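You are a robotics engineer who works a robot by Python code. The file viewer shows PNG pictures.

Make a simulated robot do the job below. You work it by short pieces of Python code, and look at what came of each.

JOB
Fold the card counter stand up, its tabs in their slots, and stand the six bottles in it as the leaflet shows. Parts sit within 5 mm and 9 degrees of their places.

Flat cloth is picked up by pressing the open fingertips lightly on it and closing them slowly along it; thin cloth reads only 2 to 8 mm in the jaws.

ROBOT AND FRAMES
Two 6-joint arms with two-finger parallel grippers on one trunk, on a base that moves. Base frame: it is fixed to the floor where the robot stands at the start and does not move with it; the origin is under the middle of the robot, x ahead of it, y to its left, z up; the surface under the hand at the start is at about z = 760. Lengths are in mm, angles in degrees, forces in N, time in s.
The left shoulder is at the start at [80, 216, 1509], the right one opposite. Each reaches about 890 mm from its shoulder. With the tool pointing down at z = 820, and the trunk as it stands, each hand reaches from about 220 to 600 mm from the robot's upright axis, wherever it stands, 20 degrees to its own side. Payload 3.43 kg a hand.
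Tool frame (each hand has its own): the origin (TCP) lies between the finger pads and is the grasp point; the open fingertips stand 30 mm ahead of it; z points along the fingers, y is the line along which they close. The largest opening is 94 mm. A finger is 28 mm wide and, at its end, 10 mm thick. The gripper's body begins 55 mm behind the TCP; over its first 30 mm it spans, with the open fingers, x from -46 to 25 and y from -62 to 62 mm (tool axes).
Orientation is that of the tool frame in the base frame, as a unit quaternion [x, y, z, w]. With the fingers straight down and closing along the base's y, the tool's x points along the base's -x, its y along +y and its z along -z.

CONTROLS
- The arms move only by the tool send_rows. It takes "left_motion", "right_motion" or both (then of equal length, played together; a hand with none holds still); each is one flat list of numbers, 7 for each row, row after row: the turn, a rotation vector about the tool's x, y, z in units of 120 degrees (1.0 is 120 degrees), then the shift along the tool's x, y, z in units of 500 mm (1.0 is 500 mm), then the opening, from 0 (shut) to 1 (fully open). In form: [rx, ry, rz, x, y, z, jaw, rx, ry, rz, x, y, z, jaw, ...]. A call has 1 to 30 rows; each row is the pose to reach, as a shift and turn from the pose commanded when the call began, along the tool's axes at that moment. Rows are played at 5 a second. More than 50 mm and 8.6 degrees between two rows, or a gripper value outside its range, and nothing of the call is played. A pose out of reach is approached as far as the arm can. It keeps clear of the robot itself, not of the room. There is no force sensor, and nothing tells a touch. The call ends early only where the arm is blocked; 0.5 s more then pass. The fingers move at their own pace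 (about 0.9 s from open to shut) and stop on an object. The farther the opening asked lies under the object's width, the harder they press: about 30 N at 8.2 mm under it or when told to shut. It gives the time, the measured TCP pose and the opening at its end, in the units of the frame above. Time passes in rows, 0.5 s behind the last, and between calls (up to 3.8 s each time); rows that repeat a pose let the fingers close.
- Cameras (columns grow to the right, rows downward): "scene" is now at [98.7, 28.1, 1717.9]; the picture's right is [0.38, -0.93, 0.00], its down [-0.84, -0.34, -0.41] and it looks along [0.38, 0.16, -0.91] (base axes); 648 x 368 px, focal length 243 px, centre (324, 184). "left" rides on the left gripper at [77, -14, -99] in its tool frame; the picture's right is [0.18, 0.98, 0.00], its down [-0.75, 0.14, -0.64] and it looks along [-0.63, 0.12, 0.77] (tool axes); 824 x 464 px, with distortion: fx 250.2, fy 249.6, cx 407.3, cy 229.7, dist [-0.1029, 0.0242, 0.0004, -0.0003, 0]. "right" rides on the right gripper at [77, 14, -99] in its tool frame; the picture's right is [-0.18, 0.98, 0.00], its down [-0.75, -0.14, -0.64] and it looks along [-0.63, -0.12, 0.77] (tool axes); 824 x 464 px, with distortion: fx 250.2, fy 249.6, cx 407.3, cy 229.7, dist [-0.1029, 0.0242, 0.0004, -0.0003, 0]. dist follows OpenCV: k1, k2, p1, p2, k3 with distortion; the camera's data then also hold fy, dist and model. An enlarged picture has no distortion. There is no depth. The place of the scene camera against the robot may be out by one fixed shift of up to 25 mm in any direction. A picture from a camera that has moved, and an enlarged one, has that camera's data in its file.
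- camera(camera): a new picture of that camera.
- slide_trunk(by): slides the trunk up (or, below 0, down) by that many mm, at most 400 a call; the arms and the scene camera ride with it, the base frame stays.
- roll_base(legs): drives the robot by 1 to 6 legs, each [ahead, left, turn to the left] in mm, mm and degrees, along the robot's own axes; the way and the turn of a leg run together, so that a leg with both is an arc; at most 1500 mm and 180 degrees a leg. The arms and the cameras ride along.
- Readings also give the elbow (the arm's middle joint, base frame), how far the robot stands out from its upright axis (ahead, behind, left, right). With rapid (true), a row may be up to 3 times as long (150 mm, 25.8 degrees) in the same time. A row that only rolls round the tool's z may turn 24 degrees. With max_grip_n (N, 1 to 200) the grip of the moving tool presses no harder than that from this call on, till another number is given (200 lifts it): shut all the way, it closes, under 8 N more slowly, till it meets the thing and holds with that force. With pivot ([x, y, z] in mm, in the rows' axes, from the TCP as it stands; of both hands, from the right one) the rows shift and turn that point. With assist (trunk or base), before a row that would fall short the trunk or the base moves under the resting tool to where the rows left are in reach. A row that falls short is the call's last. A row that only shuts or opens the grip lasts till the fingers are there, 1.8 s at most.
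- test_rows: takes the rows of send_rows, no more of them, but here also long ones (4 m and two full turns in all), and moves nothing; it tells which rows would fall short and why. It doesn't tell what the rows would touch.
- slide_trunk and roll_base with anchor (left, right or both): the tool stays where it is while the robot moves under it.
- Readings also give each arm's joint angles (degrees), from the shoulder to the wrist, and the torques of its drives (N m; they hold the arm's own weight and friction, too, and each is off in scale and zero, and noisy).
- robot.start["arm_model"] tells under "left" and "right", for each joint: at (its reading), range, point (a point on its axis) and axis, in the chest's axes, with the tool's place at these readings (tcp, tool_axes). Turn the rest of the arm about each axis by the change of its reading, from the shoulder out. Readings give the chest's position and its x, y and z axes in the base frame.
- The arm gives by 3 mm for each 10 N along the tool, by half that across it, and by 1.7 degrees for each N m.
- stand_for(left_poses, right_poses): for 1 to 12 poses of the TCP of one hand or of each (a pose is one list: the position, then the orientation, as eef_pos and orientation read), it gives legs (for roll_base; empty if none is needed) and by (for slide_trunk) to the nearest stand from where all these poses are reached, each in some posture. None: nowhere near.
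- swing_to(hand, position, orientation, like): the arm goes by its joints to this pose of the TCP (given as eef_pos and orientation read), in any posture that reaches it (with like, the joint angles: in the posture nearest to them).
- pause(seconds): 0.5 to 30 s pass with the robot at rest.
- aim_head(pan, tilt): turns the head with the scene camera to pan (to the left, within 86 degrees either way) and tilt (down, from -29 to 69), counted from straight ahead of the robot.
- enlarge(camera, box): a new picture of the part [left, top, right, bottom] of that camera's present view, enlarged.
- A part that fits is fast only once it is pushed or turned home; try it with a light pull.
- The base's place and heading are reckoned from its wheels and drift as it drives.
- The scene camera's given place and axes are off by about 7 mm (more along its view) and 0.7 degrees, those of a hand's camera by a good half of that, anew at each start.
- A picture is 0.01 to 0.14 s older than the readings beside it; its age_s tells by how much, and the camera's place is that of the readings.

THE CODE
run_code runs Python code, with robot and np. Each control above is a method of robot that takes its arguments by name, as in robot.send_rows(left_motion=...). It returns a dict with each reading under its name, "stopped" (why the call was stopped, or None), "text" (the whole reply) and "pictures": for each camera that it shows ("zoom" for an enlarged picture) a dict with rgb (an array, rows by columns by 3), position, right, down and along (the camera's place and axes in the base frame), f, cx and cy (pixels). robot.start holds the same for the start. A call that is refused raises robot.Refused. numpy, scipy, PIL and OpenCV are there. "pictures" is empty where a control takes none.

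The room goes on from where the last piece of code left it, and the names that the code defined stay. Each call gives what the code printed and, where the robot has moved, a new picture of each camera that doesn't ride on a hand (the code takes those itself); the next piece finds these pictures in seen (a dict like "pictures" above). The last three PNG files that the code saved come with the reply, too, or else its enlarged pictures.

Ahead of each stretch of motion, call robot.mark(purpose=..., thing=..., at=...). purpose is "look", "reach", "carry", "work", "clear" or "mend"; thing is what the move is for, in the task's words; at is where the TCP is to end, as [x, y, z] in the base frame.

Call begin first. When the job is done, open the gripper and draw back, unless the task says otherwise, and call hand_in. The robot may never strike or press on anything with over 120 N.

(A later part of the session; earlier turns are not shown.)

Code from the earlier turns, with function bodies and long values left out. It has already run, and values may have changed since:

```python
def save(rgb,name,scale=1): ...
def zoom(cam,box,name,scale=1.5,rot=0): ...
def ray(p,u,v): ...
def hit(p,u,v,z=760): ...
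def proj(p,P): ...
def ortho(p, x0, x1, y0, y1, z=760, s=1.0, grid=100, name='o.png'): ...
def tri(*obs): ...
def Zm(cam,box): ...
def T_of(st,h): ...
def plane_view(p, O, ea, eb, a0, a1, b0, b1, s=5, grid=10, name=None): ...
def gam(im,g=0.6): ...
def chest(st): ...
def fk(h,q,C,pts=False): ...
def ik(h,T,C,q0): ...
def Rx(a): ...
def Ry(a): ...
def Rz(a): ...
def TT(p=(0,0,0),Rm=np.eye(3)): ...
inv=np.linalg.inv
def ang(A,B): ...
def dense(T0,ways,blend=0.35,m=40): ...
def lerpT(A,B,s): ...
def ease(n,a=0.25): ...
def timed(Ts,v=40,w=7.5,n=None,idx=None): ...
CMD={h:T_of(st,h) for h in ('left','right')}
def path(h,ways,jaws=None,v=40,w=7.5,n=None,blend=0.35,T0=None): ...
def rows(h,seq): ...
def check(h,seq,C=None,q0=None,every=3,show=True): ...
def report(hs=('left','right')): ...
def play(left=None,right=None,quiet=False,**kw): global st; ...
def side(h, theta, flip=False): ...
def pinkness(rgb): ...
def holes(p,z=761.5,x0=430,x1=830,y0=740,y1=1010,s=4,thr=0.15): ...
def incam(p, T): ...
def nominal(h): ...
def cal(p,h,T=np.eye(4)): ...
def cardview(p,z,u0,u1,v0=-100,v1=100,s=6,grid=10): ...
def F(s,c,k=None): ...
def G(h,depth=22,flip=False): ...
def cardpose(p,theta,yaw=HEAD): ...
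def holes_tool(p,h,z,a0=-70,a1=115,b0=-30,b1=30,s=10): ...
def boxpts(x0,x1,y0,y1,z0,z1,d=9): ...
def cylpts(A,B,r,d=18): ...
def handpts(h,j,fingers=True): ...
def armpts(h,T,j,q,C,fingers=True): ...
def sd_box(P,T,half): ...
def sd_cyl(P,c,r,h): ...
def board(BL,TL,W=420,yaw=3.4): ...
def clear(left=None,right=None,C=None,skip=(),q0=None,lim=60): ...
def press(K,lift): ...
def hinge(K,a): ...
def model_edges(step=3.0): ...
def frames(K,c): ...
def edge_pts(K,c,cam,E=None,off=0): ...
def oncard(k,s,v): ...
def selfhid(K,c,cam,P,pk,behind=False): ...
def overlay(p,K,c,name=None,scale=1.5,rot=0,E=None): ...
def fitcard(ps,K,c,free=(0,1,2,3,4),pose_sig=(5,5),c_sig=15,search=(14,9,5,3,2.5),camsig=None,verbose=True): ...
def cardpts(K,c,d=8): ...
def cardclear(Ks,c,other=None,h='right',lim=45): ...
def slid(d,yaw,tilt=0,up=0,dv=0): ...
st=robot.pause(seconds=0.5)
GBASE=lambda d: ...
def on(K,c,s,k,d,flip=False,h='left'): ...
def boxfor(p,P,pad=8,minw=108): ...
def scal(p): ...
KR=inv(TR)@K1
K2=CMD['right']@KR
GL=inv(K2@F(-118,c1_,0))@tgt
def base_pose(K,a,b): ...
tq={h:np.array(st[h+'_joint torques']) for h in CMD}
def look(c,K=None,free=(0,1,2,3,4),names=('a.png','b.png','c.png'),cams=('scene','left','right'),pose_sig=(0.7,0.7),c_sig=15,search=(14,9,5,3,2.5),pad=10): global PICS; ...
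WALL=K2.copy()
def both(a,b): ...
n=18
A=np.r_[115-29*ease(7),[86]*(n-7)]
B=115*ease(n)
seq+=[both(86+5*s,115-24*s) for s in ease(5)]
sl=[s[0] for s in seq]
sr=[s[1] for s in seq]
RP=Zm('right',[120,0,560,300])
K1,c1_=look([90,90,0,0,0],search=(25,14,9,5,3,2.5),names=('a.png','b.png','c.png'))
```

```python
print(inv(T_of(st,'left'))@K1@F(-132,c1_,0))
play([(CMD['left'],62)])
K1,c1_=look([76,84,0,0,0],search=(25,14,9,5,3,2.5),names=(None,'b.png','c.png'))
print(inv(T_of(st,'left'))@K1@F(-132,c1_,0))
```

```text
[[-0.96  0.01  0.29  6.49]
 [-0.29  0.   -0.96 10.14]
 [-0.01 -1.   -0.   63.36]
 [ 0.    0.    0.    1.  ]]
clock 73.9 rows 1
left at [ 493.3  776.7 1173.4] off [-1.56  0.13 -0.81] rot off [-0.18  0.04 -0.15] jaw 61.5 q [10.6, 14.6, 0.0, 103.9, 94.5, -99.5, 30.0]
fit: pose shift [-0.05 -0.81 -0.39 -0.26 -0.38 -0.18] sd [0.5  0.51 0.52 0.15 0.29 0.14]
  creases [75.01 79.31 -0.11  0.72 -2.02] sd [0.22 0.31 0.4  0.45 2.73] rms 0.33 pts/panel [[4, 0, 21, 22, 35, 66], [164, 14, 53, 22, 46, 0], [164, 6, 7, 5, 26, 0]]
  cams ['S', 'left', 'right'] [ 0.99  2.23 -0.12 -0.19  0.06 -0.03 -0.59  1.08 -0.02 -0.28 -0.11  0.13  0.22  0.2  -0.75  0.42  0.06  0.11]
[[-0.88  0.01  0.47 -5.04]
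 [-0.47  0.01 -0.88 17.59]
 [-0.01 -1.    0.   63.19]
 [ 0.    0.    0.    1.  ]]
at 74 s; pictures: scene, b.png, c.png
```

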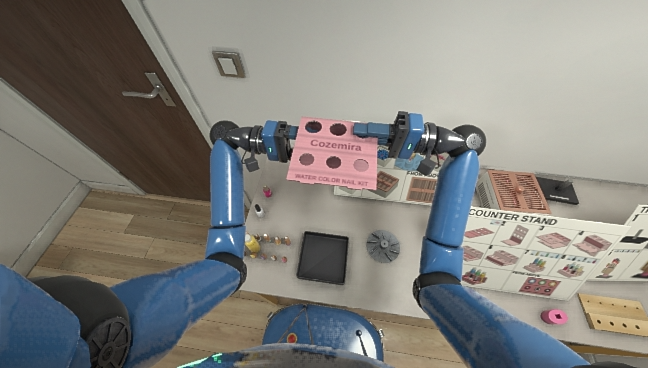

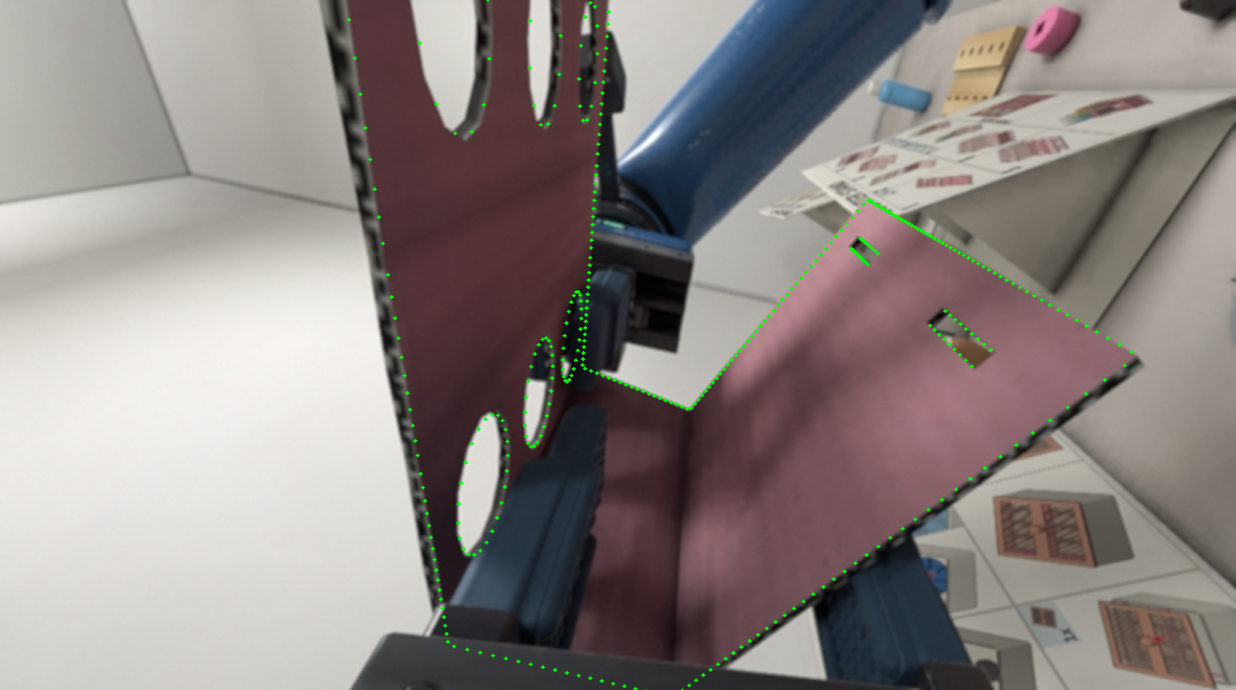

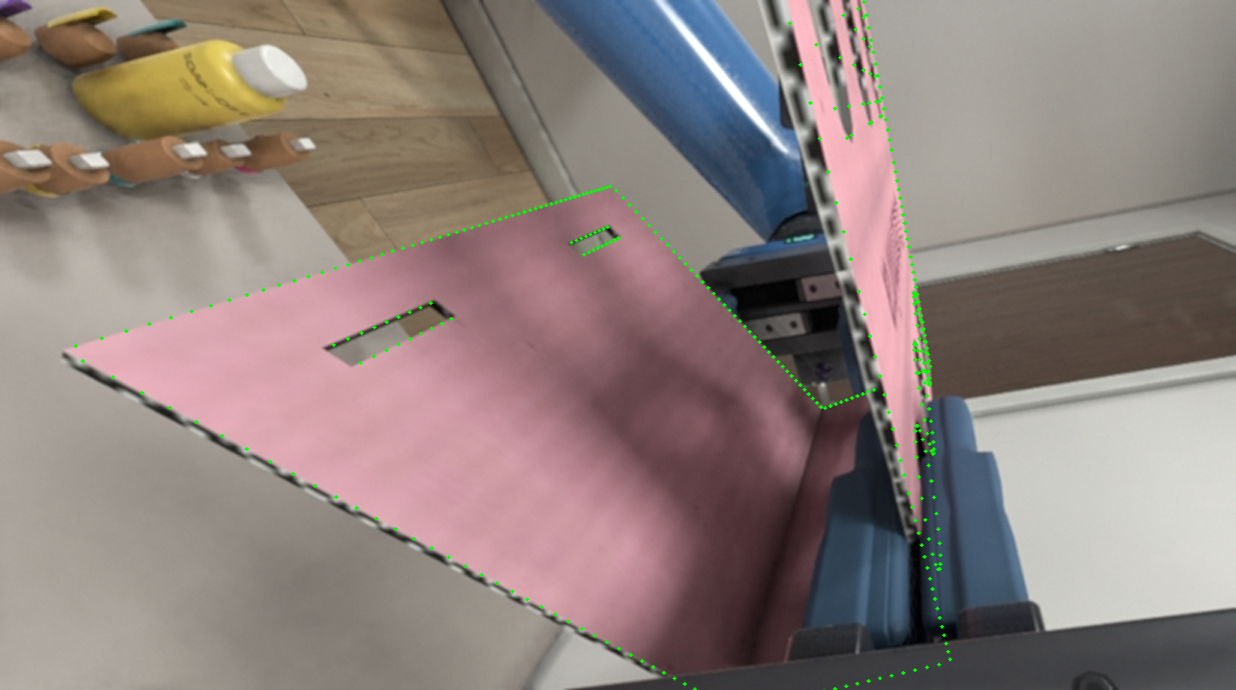

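```python
K2=CMD['right']@KR
robot.mark(purpose='mend',thing='card counter stand: base panel sprang back',at=base_pose(K2,68,70)[:3,3].tolist())
sl=[(base_pose(K2,91-23*s,91-21*s),62-14*s) for s in ease(7)]
clear(sl,None); play(sl)
K1,c1_=look([70,72,0,0,0],search=(30,20,14,9,5,3,2.5),names=('a.png','b.png','c.png'))
for s in (-104,-118,-132): print((inv(T_of(st,'left'))@K1@F(s,c1_,0))[:3,3])
```

```text
rows 7 joint margin {'left': 16, 'right': 22} steps {'left': (7, np.float64(8.1)), 'right': (0, np.float64(0.0))} near {}
clock 75.8 rows 7
left at [ 525.9  779.7 1156.2] off [ 1.12  1.07 -0.3 ] rot off [-0.01 -0.15 -0.06] jaw 48.3 q [10.0, 18.0, 0.0, 95.8, 93.2, -98.6, -18.8]
fit: pose shift [ 0.39 -0.69 -0.1  -0.08 -0.32 -0.23] sd [0.51 0.5  0.51 0.14 0.34 0.15]
  creases [72.61 70.58 -0.18  0.71 -1.84] sd [0.23 0.42 0.53 0.53 0.92] rms 0.34 pts/panel [[7, 0, 21, 22, 37, 66], [81, 12, 56, 22, 57, 15], [144, 7, 7, 6, 24, 0]]
  cams ['S', 'left', 'right'] [ 0.38  2.84 -0.26 -0.27  0.05 -0.03 -0.19  0.71  0.34 -0.09 -0.05  0.01  0.83  0.3  -0.49  0.34  0.01  0.11]
[-12.83  -3.91  63.5 ]
[ 1.12 -5.09 63.56]
[15.07 -6.27 63.61]
at 76 s; pictures: scene, a.png, b.png, c.png
```

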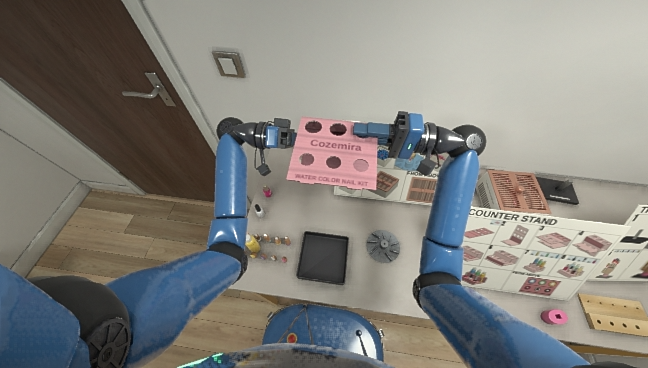

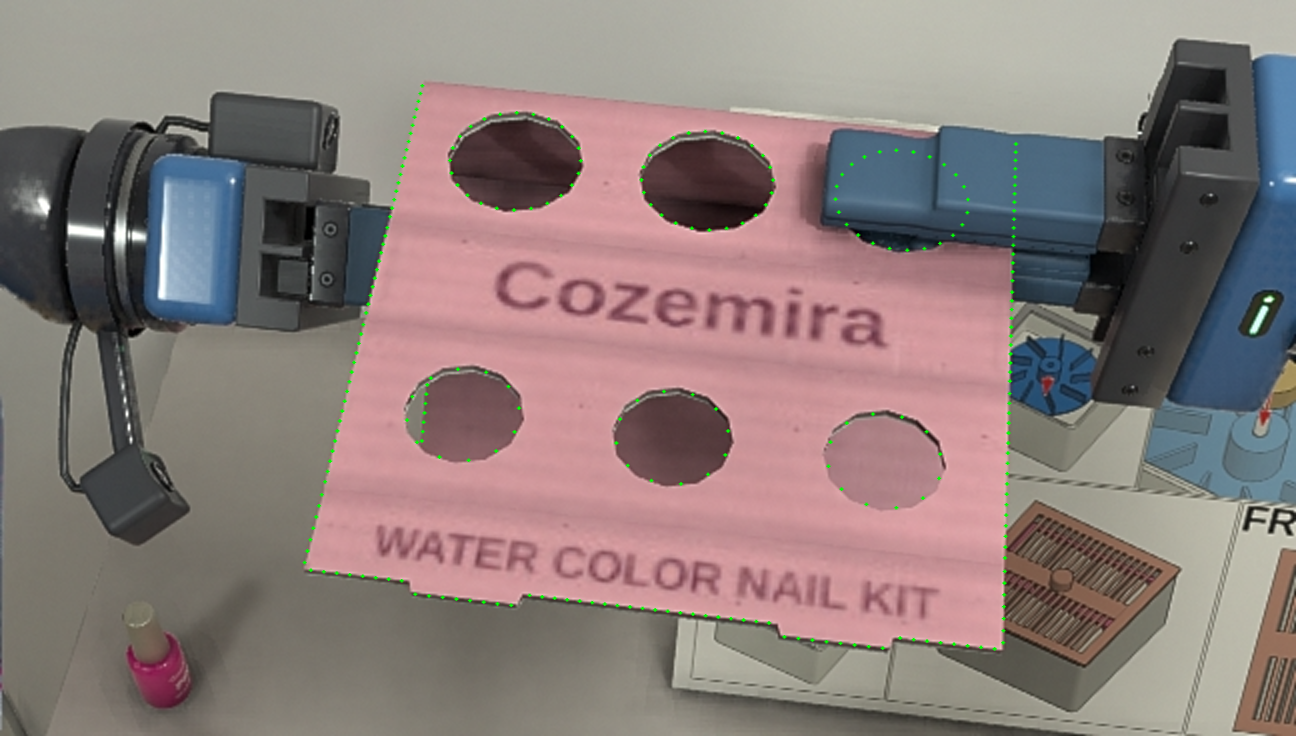

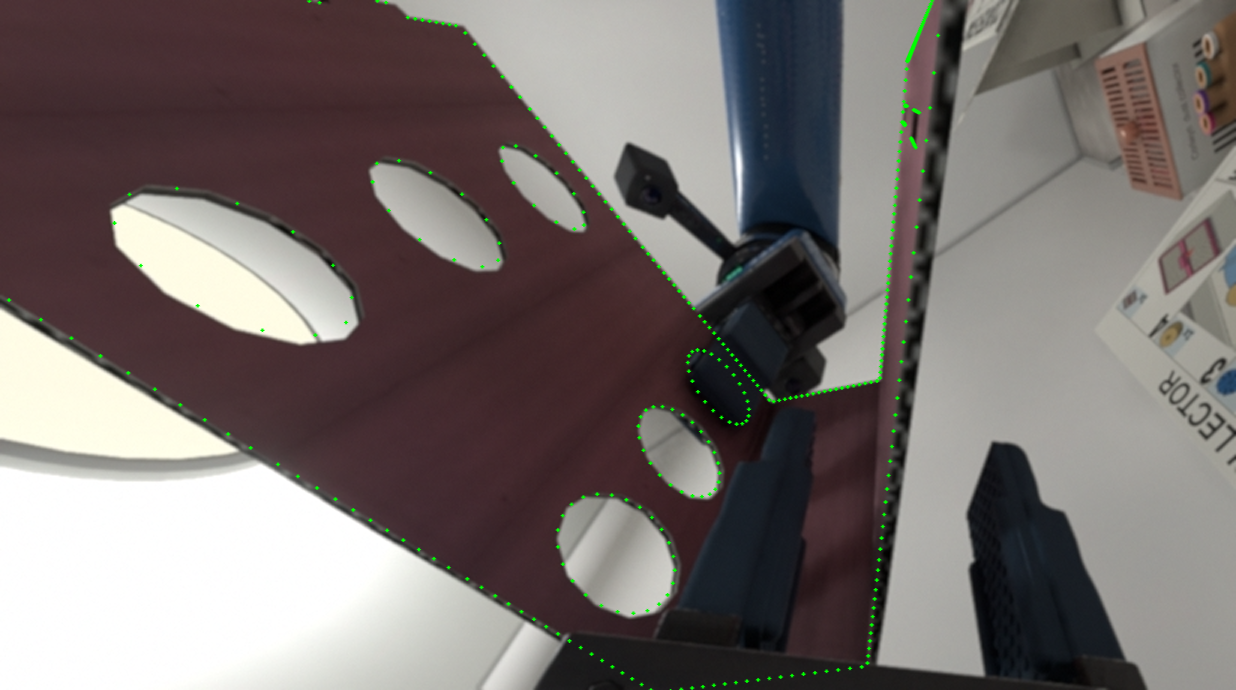

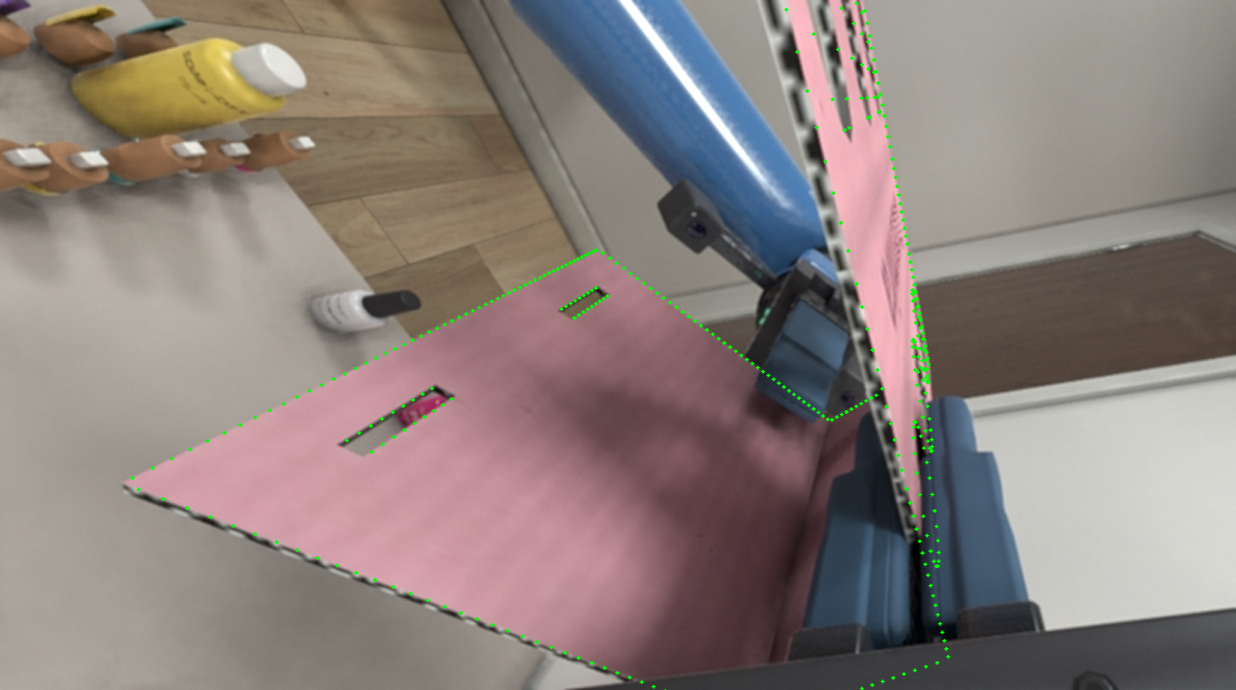

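```python
TL,TR=T_of(st,'left'),T_of(st,'right')
tgt=CMD['left']@inv(TL)@on(K1,c1_,-134,0,20,True)
robot.mark(purpose='mend',thing='card counter stand: grip anew for a deeper fold',at=tgt[:3,3].tolist())
play(path('left',[tgt],[16],n=4)+[(tgt,0)]*2)
K1,c1_=look(c1_,names=(None,None,None))
TL,TR=T_of(st,'left'),T_of(st,'right')
print('base in left',inv(TL)@K1@F(-134,c1_,0)); print('shelf in right',inv(TR)@K1)
Kold=K1.copy()
if 4<st['left_gripper_width']<8:
    tg=CMD['right']@inv(TR)@K1@G('right',-7)
    play(None,[(CMD['right'],14)]+path('right',[tg],n=4)[:0]+[(T,14) for T,j in path('right',[tg],n=4)]+[(tg,0)]*3)
    KR=inv(G('right',-7))
    K1,c1_=look(c1_,pose_sig=(1.5,0.7))
    TL,TR=T_of(st,'left'),T_of(st,'right')
    print('base in left',inv(TL)@K1@F(-134,c1_,0)); print('shelf in right',inv(TR)@K1)
```

```text
clock 77.5 rows 6
left at [ 506.8  778.7 1147.9] off [-0.96 -0.46 -1.4 ] rot off [-0.17  0.26  0.09] jaw 6.4 q [10.6, 14.8, 0.0, 98.6, 93.8, -98.9, -14.1]
fit: pose shift [ 0.65 -0.86 -0.21 -0.15  0.08 -0.27] sd [0.51 0.51 0.51 0.14 0.36 0.15]
  creases [72.8  70.31  0.12  0.72 -1.53] sd [0.29 0.48 0.57 0.55 0.97] rms 0.34 pts/panel [[6, 0, 21, 22, 36, 66], [98, 15, 58, 22, 61, 41], [147, 8, 7, 6, 23, 0]]
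  cams ['S', 'left', 'right'] [ 0.31  1.97  0.3  -0.23  0.06  0.02  0.19  1.56 -0.28 -0.19 -0.1  -0.    0.95 -0.02 -0.18  0.34  0.03  0.14]
base in left [[-1.   -0.    0.   -1.65]
 [-0.   -0.   -1.   -0.19]
 [ 0.   -1.    0.   64.02]
 [ 0.    0.    0.    1.  ]]
shelf in right [[ 1.    0.01  0.01 -1.07]
 [ 0.01 -0.   -1.    0.46]
 [-0.01  1.   -0.   62.15]
 [ 0.    0.    0.    1.  ]]
clock 80.6 rows 8
right at [ 507.8  620.4 1234.6] off [-1.58 -0.33  1.15] rot off [ 0.17  0.17 -0.21] jaw 2.3 q [7.6, 19.2, 0.0, 108.7, 95.2, -96.2, 37.7]
fit: pose shift [ 1.49 -0.42 -0.15  0.24  0.47 -0.19] sd [0.68 0.66 0.66 0.14 0.33 0.14]
  creases [72.12 69.65 -0.21  0.95 -0.79] sd [0.28 0.45 0.53 0.55 0.99] rms 0.35 pts/panel [[8, 0, 22, 22, 37, 66], [99, 18, 69, 22, 63, 42], [160, 17, 7, 9, 23, 0]]
  cams ['S', 'left', 'right'] [-1.28  0.72  0.54 -0.22  0.07 -0.04  0.23  0.14  0.16 -0.12 -0.09 -0.21  0.62 -0.02 -0.31  0.37  0.04  0.17]
base in left [[-1.   -0.01  0.   -1.32]
 [-0.    0.   -1.   -1.23]
 [ 0.01 -1.   -0.   65.83]
 [ 0.    0.    0.    1.  ]]
shelf in right [[ 1.    0.    0.01  1.49]
 [ 0.01 -0.   -1.    0.15]
 [-0.    1.   -0.   91.98]
 [ 0.    0.    0.    1.  ]]
at 81 s; pictures: scene, a.png, b.png, c.png
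```

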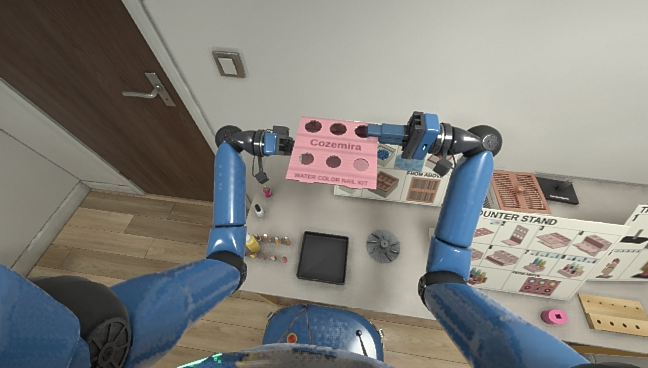

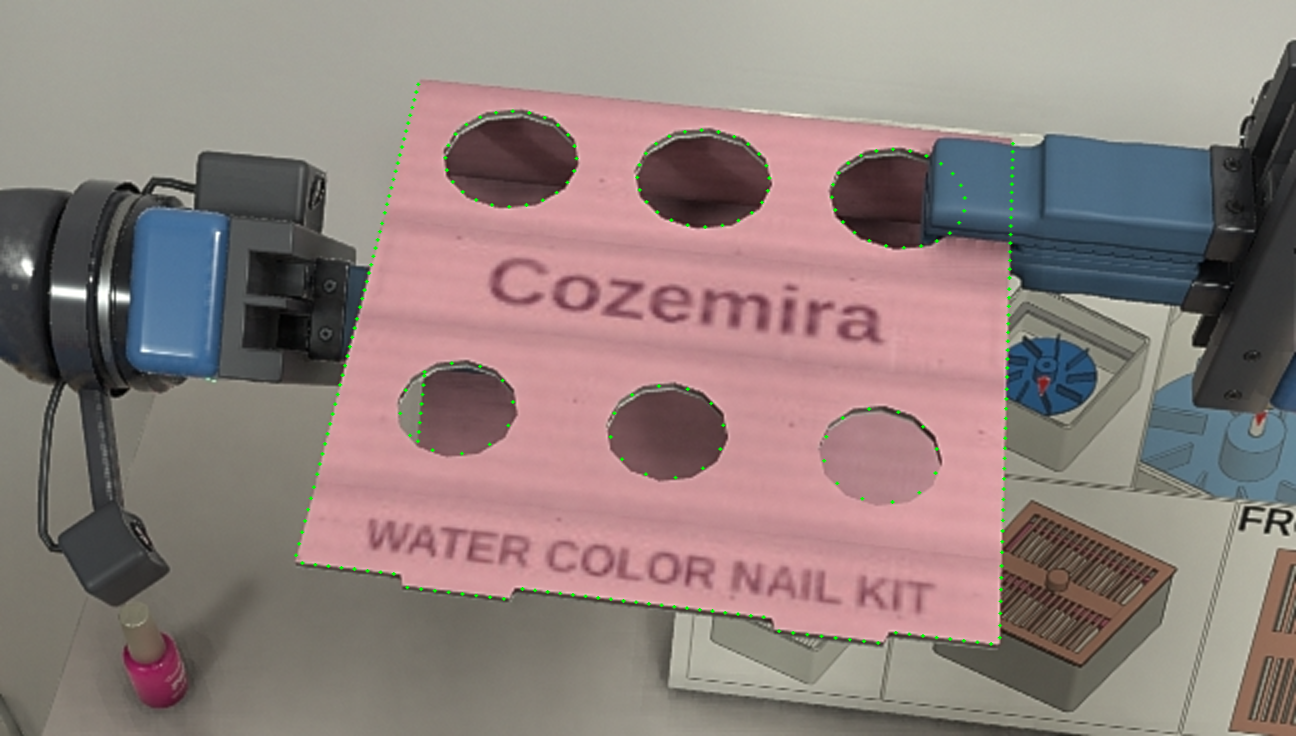

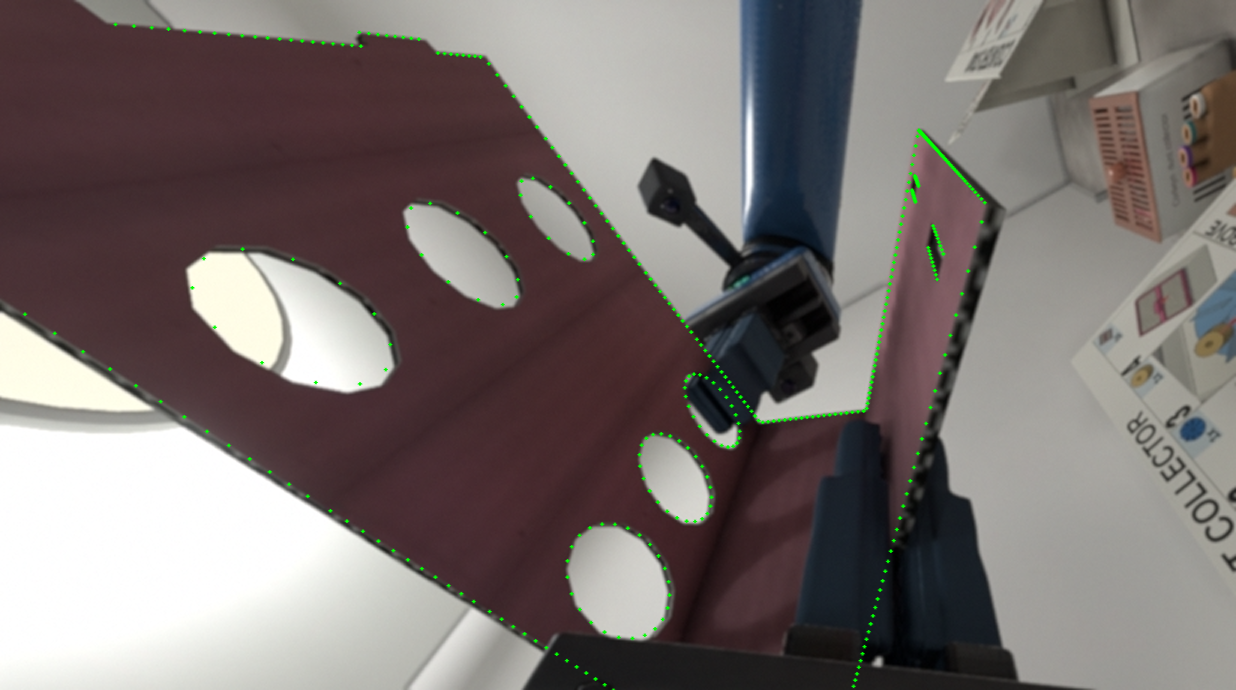

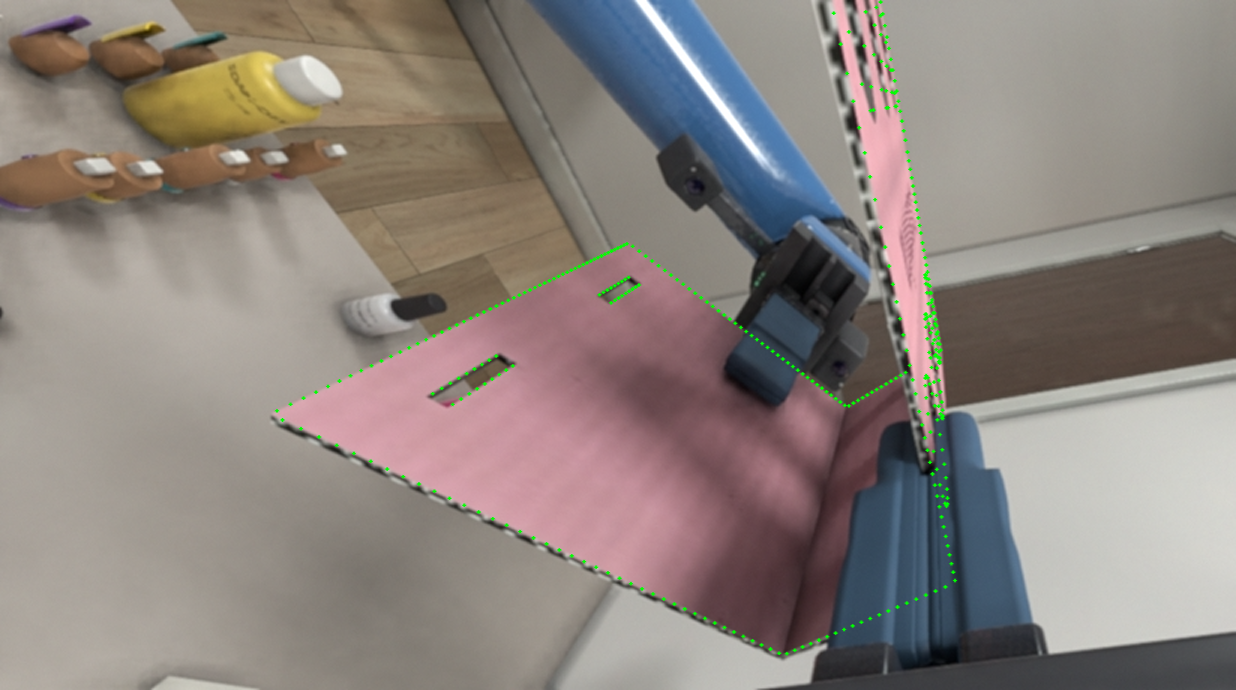

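```python
KR=inv(TR)@K1
def setup(s,k,c,K1):
    global GL,EL,ER,SK
    TL,TR=T_of(st,'left'),T_of(st,'right'); SK=(s,k)
    GL=inv(K1@F(s,c,k))@TL
    # constant offsets between commanded and measured pose: shift in the base frame, turn in the tool frame
    EL=(CMD['left'][:3,3]-TL[:3,3],TL[:3,:3].T@CMD['left'][:3,:3]); ER=(CMD['right'][:3,3]-TR[:3,3],TR[:3,:3].T@CMD['right'][:3,:3])
def cmdof(T,E): return TT(T[:3,3]+E[0],T[:3,:3]@E[1])
def poses(c,anchor,k):
    """both tool poses for crease angles c, with panel k kept at 'anchor'"""
    K=anchor@inv(F(0,c,k)); return (cmdof(K@F(SK[0],c,SK[1])@GL,EL),0),(cmdof(K@inv(KR),ER),0)
def run_c(cs,anchor,k,dry=False):
    seq=[poses(c,anchor,k) for c in cs]; sl=[s[0] for s in seq]; sr=[s[1] for s in seq]; clear(sl,sr)
    if not dry: return play(sl,sr)
def cpath(c0,c1,n): return [np.array(c0,float)+(np.array(c1,float)-np.array(c0,float))*s for s in ease(n)]
c0=np.array([c1_[0],c1_[1],0,0,0]); setup(-134,0,c0,K1); WALL=K1@F(0,c0,1)
tq={h:np.array(st[h+'_joint torques']) for h in CMD}
robot.mark(purpose='work',thing='card counter stand: crease the upper shelf',at=poses([55,137,0,0,0],WALL,1)[1][0][:3,3].tolist())
run_c(cpath(c0,[56,128,0,0,0],10),WALL,1)
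for h in CMD: print(h,np.array(st[h+'_joint torques'])-tq[h])
K1,c1_=look([56,128,0,0,0])
TL,TR=T_of(st,'left'),T_of(st,'right'); print(inv(TR)@K1)
full=cal(robot.camera(camera='left')['pictures']['left'],'left',TL); uv=proj(full,(K1@np.r_[-10,-64,8,1])[:3])
ZZ=cal(Zm('left',[uv[0]-69,uv[1]-39,uv[0]+69,uv[1]+39]),'left',TL)
plane_view(ZZ,(K1@np.r_[0,-63.3,0,1])[:3],K1[:3,0],-K1[:3,2],-40,30,-35,10,s=14,grid=5,name='a.png');
```

```text
rows 10 joint margin {'left': 16, 'right': 18} steps {'left': (2, np.float64(2.1)), 'right': (3, np.float64(7.5))} near {}
clock 82.8 rows 10
left at [ 518.3  779.5 1140.4] off [ 0.56 -0.41  0.3 ] rot off [-0.46 -0.07  0.26] jaw 6.4 q [10.3, 15.9, 0.0, 95.1, 93.6, -98.4, -32.7]
right at [ 522.6  622.8 1211.1] off [ 0.47  1.09 -0.44] rot off [-0.24  0.33  0.5 ] jaw 2.3 q [7.3, 19.6, 0.0, 103.4, 94.6, -97.0, -25.2]
left [-0.66 -0.71  0.04  0.4   0.32 -0.69 -0.16]
right [ 0.19  1.   -0.12 -0.15 -0.27  0.43 -0.12]
fit: pose shift [-0.36 -0.75 -0.67 -0.17 -0.1   0.29] sd [0.51 0.51 0.52 0.15 0.33 0.15]
  creases [ 59.36 125.14   0.4   -0.53   0.97] sd [0.14 0.31 0.49 0.39 0.57] rms 0.32 pts/panel [[10, 2, 24, 22, 34, 66], [77, 4, 33, 20, 66, 45], [48, 19, 5, 7, 23, 0]]
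  cams ['S', 'left', 'right'] [-0.1   1.04 -0.54 -0.17  0.05 -0.12 -0.09  1.48 -1.12 -0.1   0.11 -0.3   0.75 -0.07 -0.14  0.31  0.17  0.47]
[[ 1.   -0.    0.01  1.12]
 [ 0.01 -0.   -1.    0.81]
 [ 0.    1.   -0.   91.23]
 [ 0.    0.    0.    1.  ]]
at 83 s; pictures: scene, b.png, c.png, a.png
```

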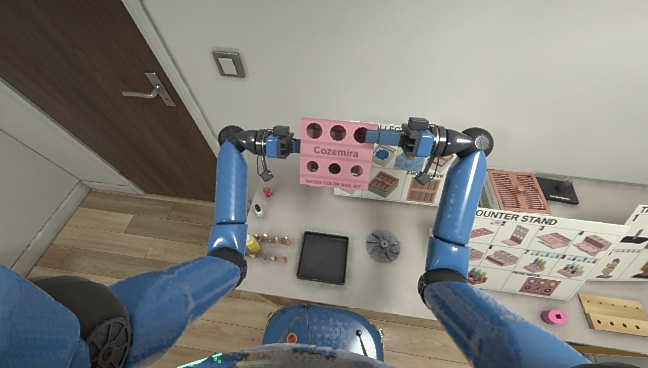

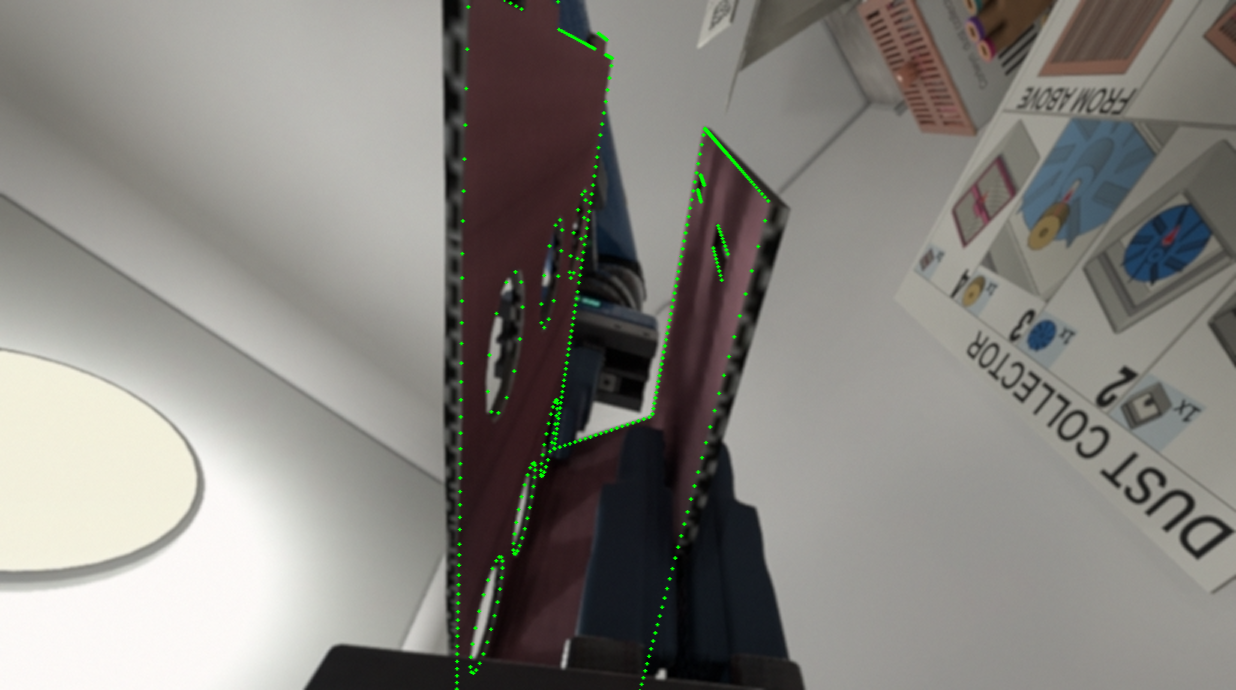

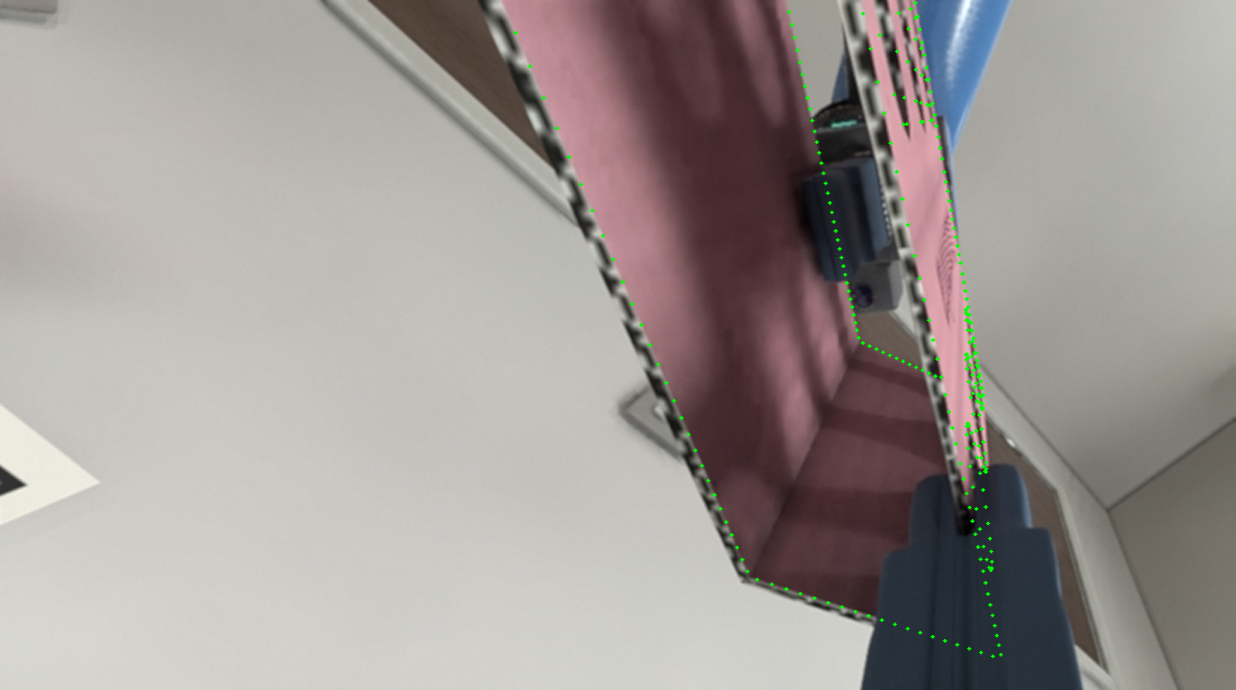

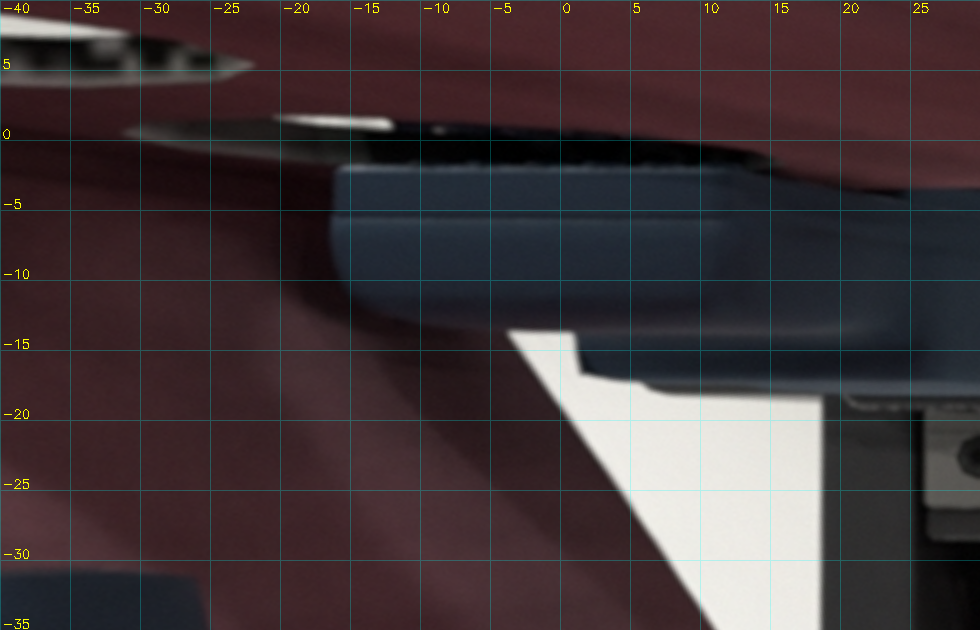

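```python
run_c(cpath([56,128,0,0,0],[53,140.5,0,0,0],3),WALL,1)
for h in CMD: print(h,np.array(st[h+'_joint torques'])-tq[h])
K1,cA=look([56,137,0,0,0],names=(None,None,None))
robot.mark(purpose='work',thing='card counter stand: crease the back wall',at=poses([140,66,0,0,0],WALL,1)[0][0][:3,3].tolist())
cs=cpath([53,140.5,0,0,0],[140,65,0,0,0],15)
run_c(cs,WALL,1)
for h in CMD: print(h,np.array(st[h+'_joint torques'])-tq[h])
K1,cB=look([137,68,0,0,0])
```

```text
rows 3 joint margin {'left': 16, 'right': 18} steps {'left': (1, np.float64(1.3)), 'right': (2, np.float64(5.3))} near {}
clock 83.8 rows 3
left at [ 521.3  778.7 1139.7] off [ 1.44 -1.37  0.98] rot off [-0.41  0.25  0.62] jaw 6.4 q [10.2, 16.2, 0.0, 94.7, 93.4, -98.0, -35.6]
right at [ 526.3  621.8 1208.5] off [-0.98 -0.29 -0.71] rot off [-0.2   0.3   0.54] jaw 2.3 q [7.3, 20.2, 0.0, 102.0, 94.5, -97.2, -38.6]
left [-1.17 -1.1   0.01  0.33  0.   -1.33 -0.15]
right [ 0.88  1.1  -0.12  0.11 -0.05  1.15 -0.19]
fit: pose shift [-0.31 -0.07 -0.34 -0.39 -0.02  0.22] sd [0.52 0.54 0.53 0.16 0.42 0.16]
  creases [ 59.06 135.31  -0.26   0.84  -0.23] sd [0.49 0.42 0.78 0.72 0.71] rms 0.30 pts/panel [[0, 2, 23, 22, 34, 65], [15, 8, 2, 0, 12, 34], [35, 17, 6, 6, 25, 0]]
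  cams ['S', 'left', 'right'] [-0.48  1.54 -0.27 -0.2   0.08 -0.14 -0.02  0.27 -0.36  0.24  0.03 -0.24  0.54 -0.35 -0.43  0.09  0.09  0.38]
rows 15 joint margin {'left': 16, 'right': 18} steps {'left': (6, np.float64(7.4)), 'right': (3, np.float64(6.5))} near {}
clock 87.1 rows 15
left at [ 501.4  778.4 1202.7] off [-1.25 -0.24 -0.47] rot off [ 0.24  0.1  -0.29] jaw 6.4 q [10.6, 17.6, 0.0, 105.4, 94.9, -99.0, 63.5]
right at [ 509.4  621.9 1236.4] off [-0.03  1.18  0.84] rot off [ 0.09 -0.11 -0.37] jaw 2.3 q [7.6, 19.4, 0.0, 108.7, 95.1, -95.9, 42.4]
left [ 0.65  1.3  -0.02 -0.18  0.16  1.18  0.05]
right [-0.23 -1.34 -0.03 -0.39  0.14 -1.19  0.1 ]
fit: pose shift [-0.32 -0.36 -0.38 -0.66 -0.34  0.04] sd [0.55 0.53 0.52 0.15 0.44 0.17]
  creases [136.98  69.06  -0.2    1.44  -2.87] sd [0.54 0.97 0.67 0.73 0.98] rms 0.35 pts/panel [[0, 0, 22, 22, 70, 66], [14, 4, 19, 4, 23, 0], [39, 10, 6, 8, 24, 0]]
  cams ['S', 'left', 'right'] [-0.39  1.57 -0.24 -0.28  0.14  0.13 -0.77  1.04 -0.12  0.12  0.07 -0.03  0.08 -0.6  -0.56  0.12  0.01 -0.12]
at 87 s; pictures: scene, a.png, b.png, c.png
```

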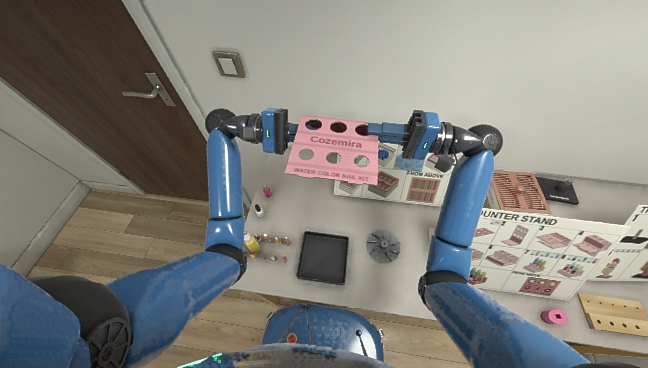

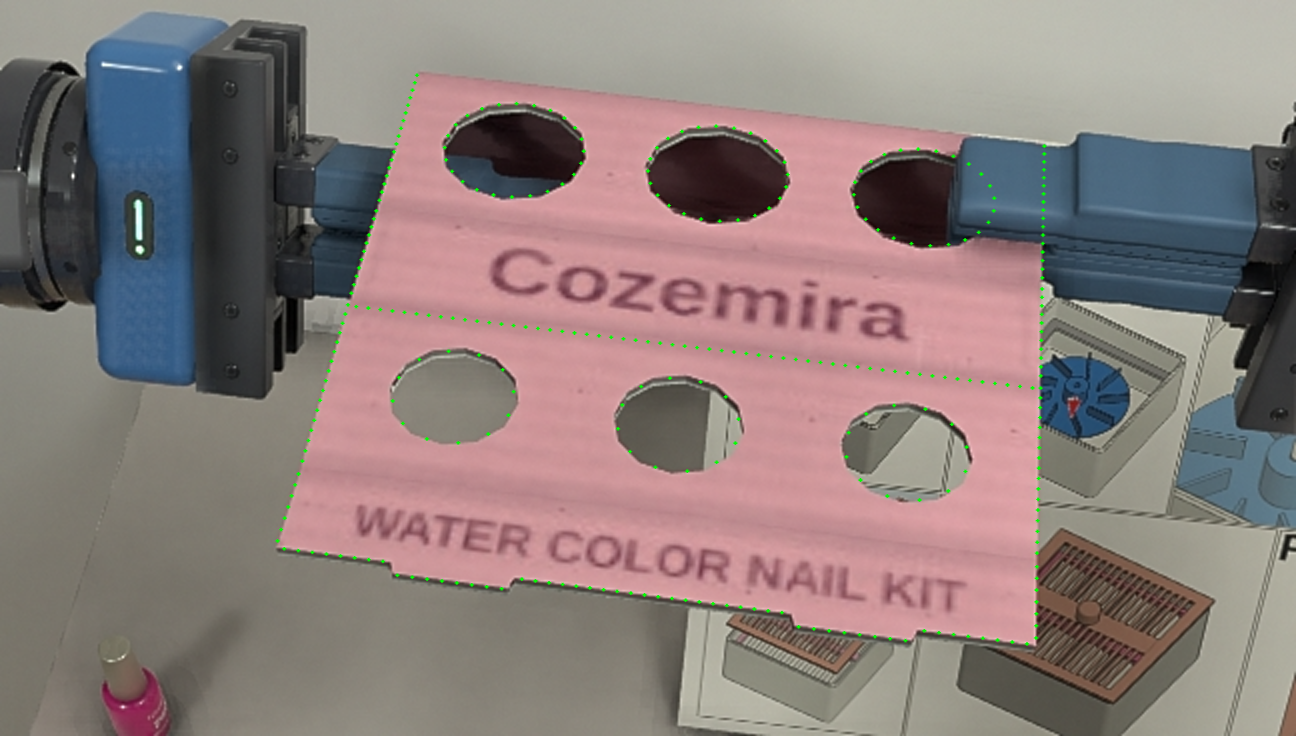

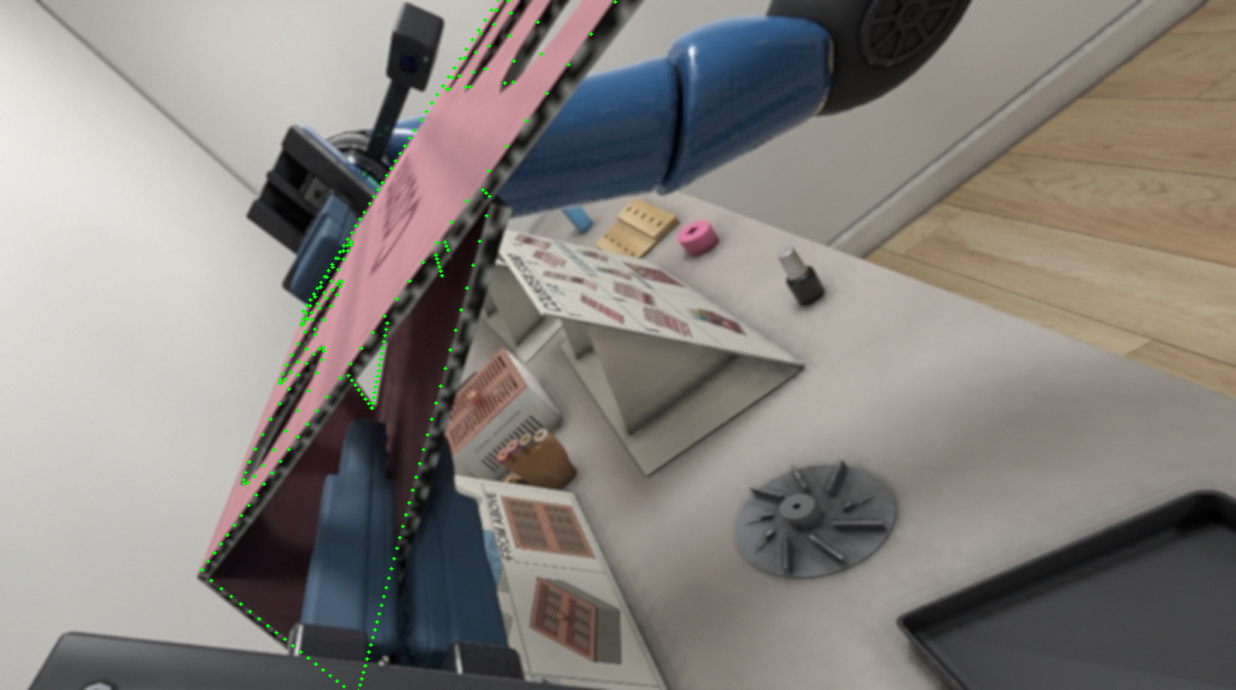

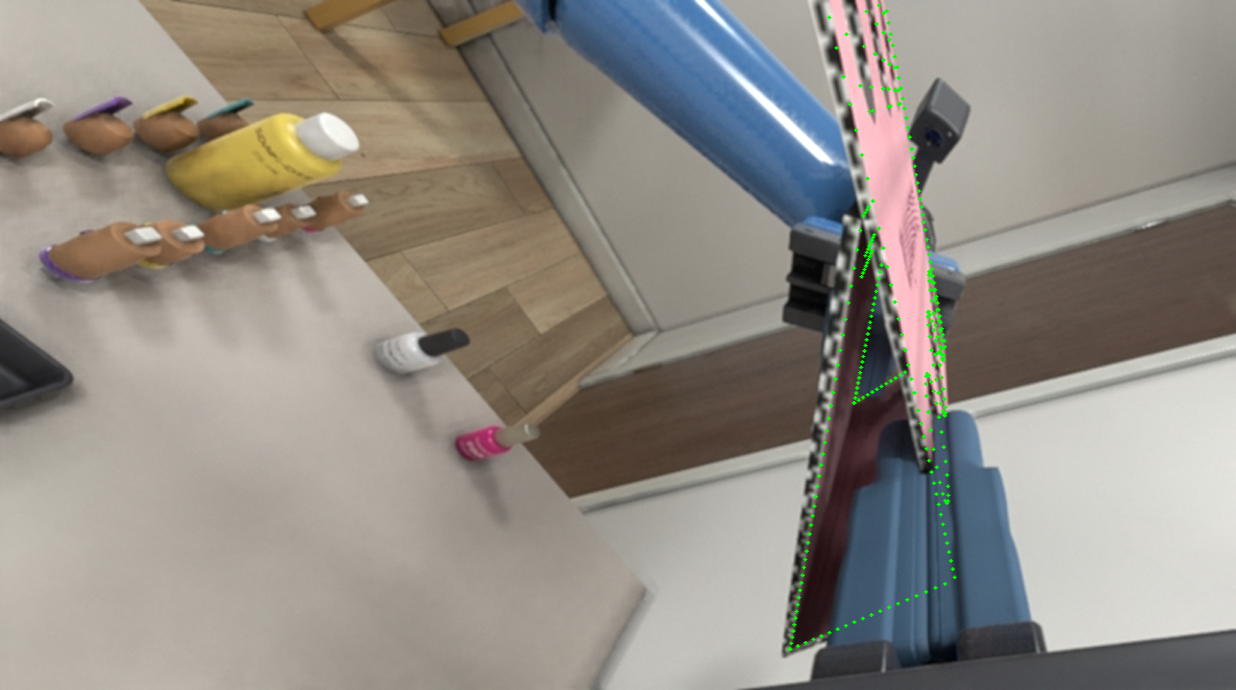

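```python
robot.mark(purpose='clear',thing='card counter stand: base panel',at=poses([90,89,0,0,0],WALL,1)[0][0][:3,3].tolist())
run_c(cpath([140,65,0,0,0],[90,89,0,0,0],9),WALL,1)
play([(CMD['left'],36)])
K1,c1_=look([89,88,0,0,0],search=(25,14,9,5,3,2.5))
for s in (-120,-134,-148): print((inv(T_of(st,'left'))@K1@F(s,c1_,0))[:3,3])
print(inv(T_of(st,'right'))@K1)
```

```text
rows 9 joint margin {'left': 16, 'right': 18} steps {'left': (6, np.float64(7.1)), 'right': (2, np.float64(3.4))} near {}
clock 89.4 rows 9
left at [ 501.2  776.2 1162.1] off [ 1.05 -2.37 -0.18] rot off [-0.12  0.09  0.04] jaw 6.4 q [10.6, 14.6, 0.0, 101.7, 94.1, -98.8, 6.6]
right at [ 510.7  619.5 1224.6] off [-0.31 -1.37 -0.26] rot off [0.01 0.11 0.2 ] jaw 2.3 q [7.6, 18.9, 0.0, 107.2, 95.2, -96.6, 16.5]
clock 90.3 rows 1
left at [ 500.3  777.7 1162.7] off [ 0.15 -0.87  0.42] rot off [-0.13  0.01  0.12] jaw 36.1 q [10.7, 14.5, 0.0, 101.7, 94.1, -99.0, 6.5]
fit: pose shift [-0.61 -0.35 -0.35 -0.17 -0.01  0.35] sd [0.5  0.51 0.52 0.16 0.26 0.14]
  creases [88.7  88.69  0.18  0.54 -3.39] sd [0.2  0.24 0.4  0.4  3.25] rms 0.35 pts/panel [[13, 2, 24, 22, 34, 66], [125, 17, 65, 22, 63, 0], [171, 17, 7, 8, 25, 0]]
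  cams ['S', 'left', 'right'] [-0.17 -0.43 -0.28 -0.08  0.05 -0.08 -1.02  1.3  -1.01 -0.13 -0.05 -0.18  0.05 -0.59 -0.03  0.24  0.09  0.12]
[-13.94   1.67  67.17]
[ 0.05  2.16 67.09]
[14.05  2.64 67.02]
[[ 1.   -0.    0.01  0.87]
 [ 0.01 -0.   -1.    0.49]
 [ 0.    1.   -0.   91.63]
 [ 0.    0.    0.    1.  ]]
at 90 s; pictures: scene, a.png, b.png, c.png
```

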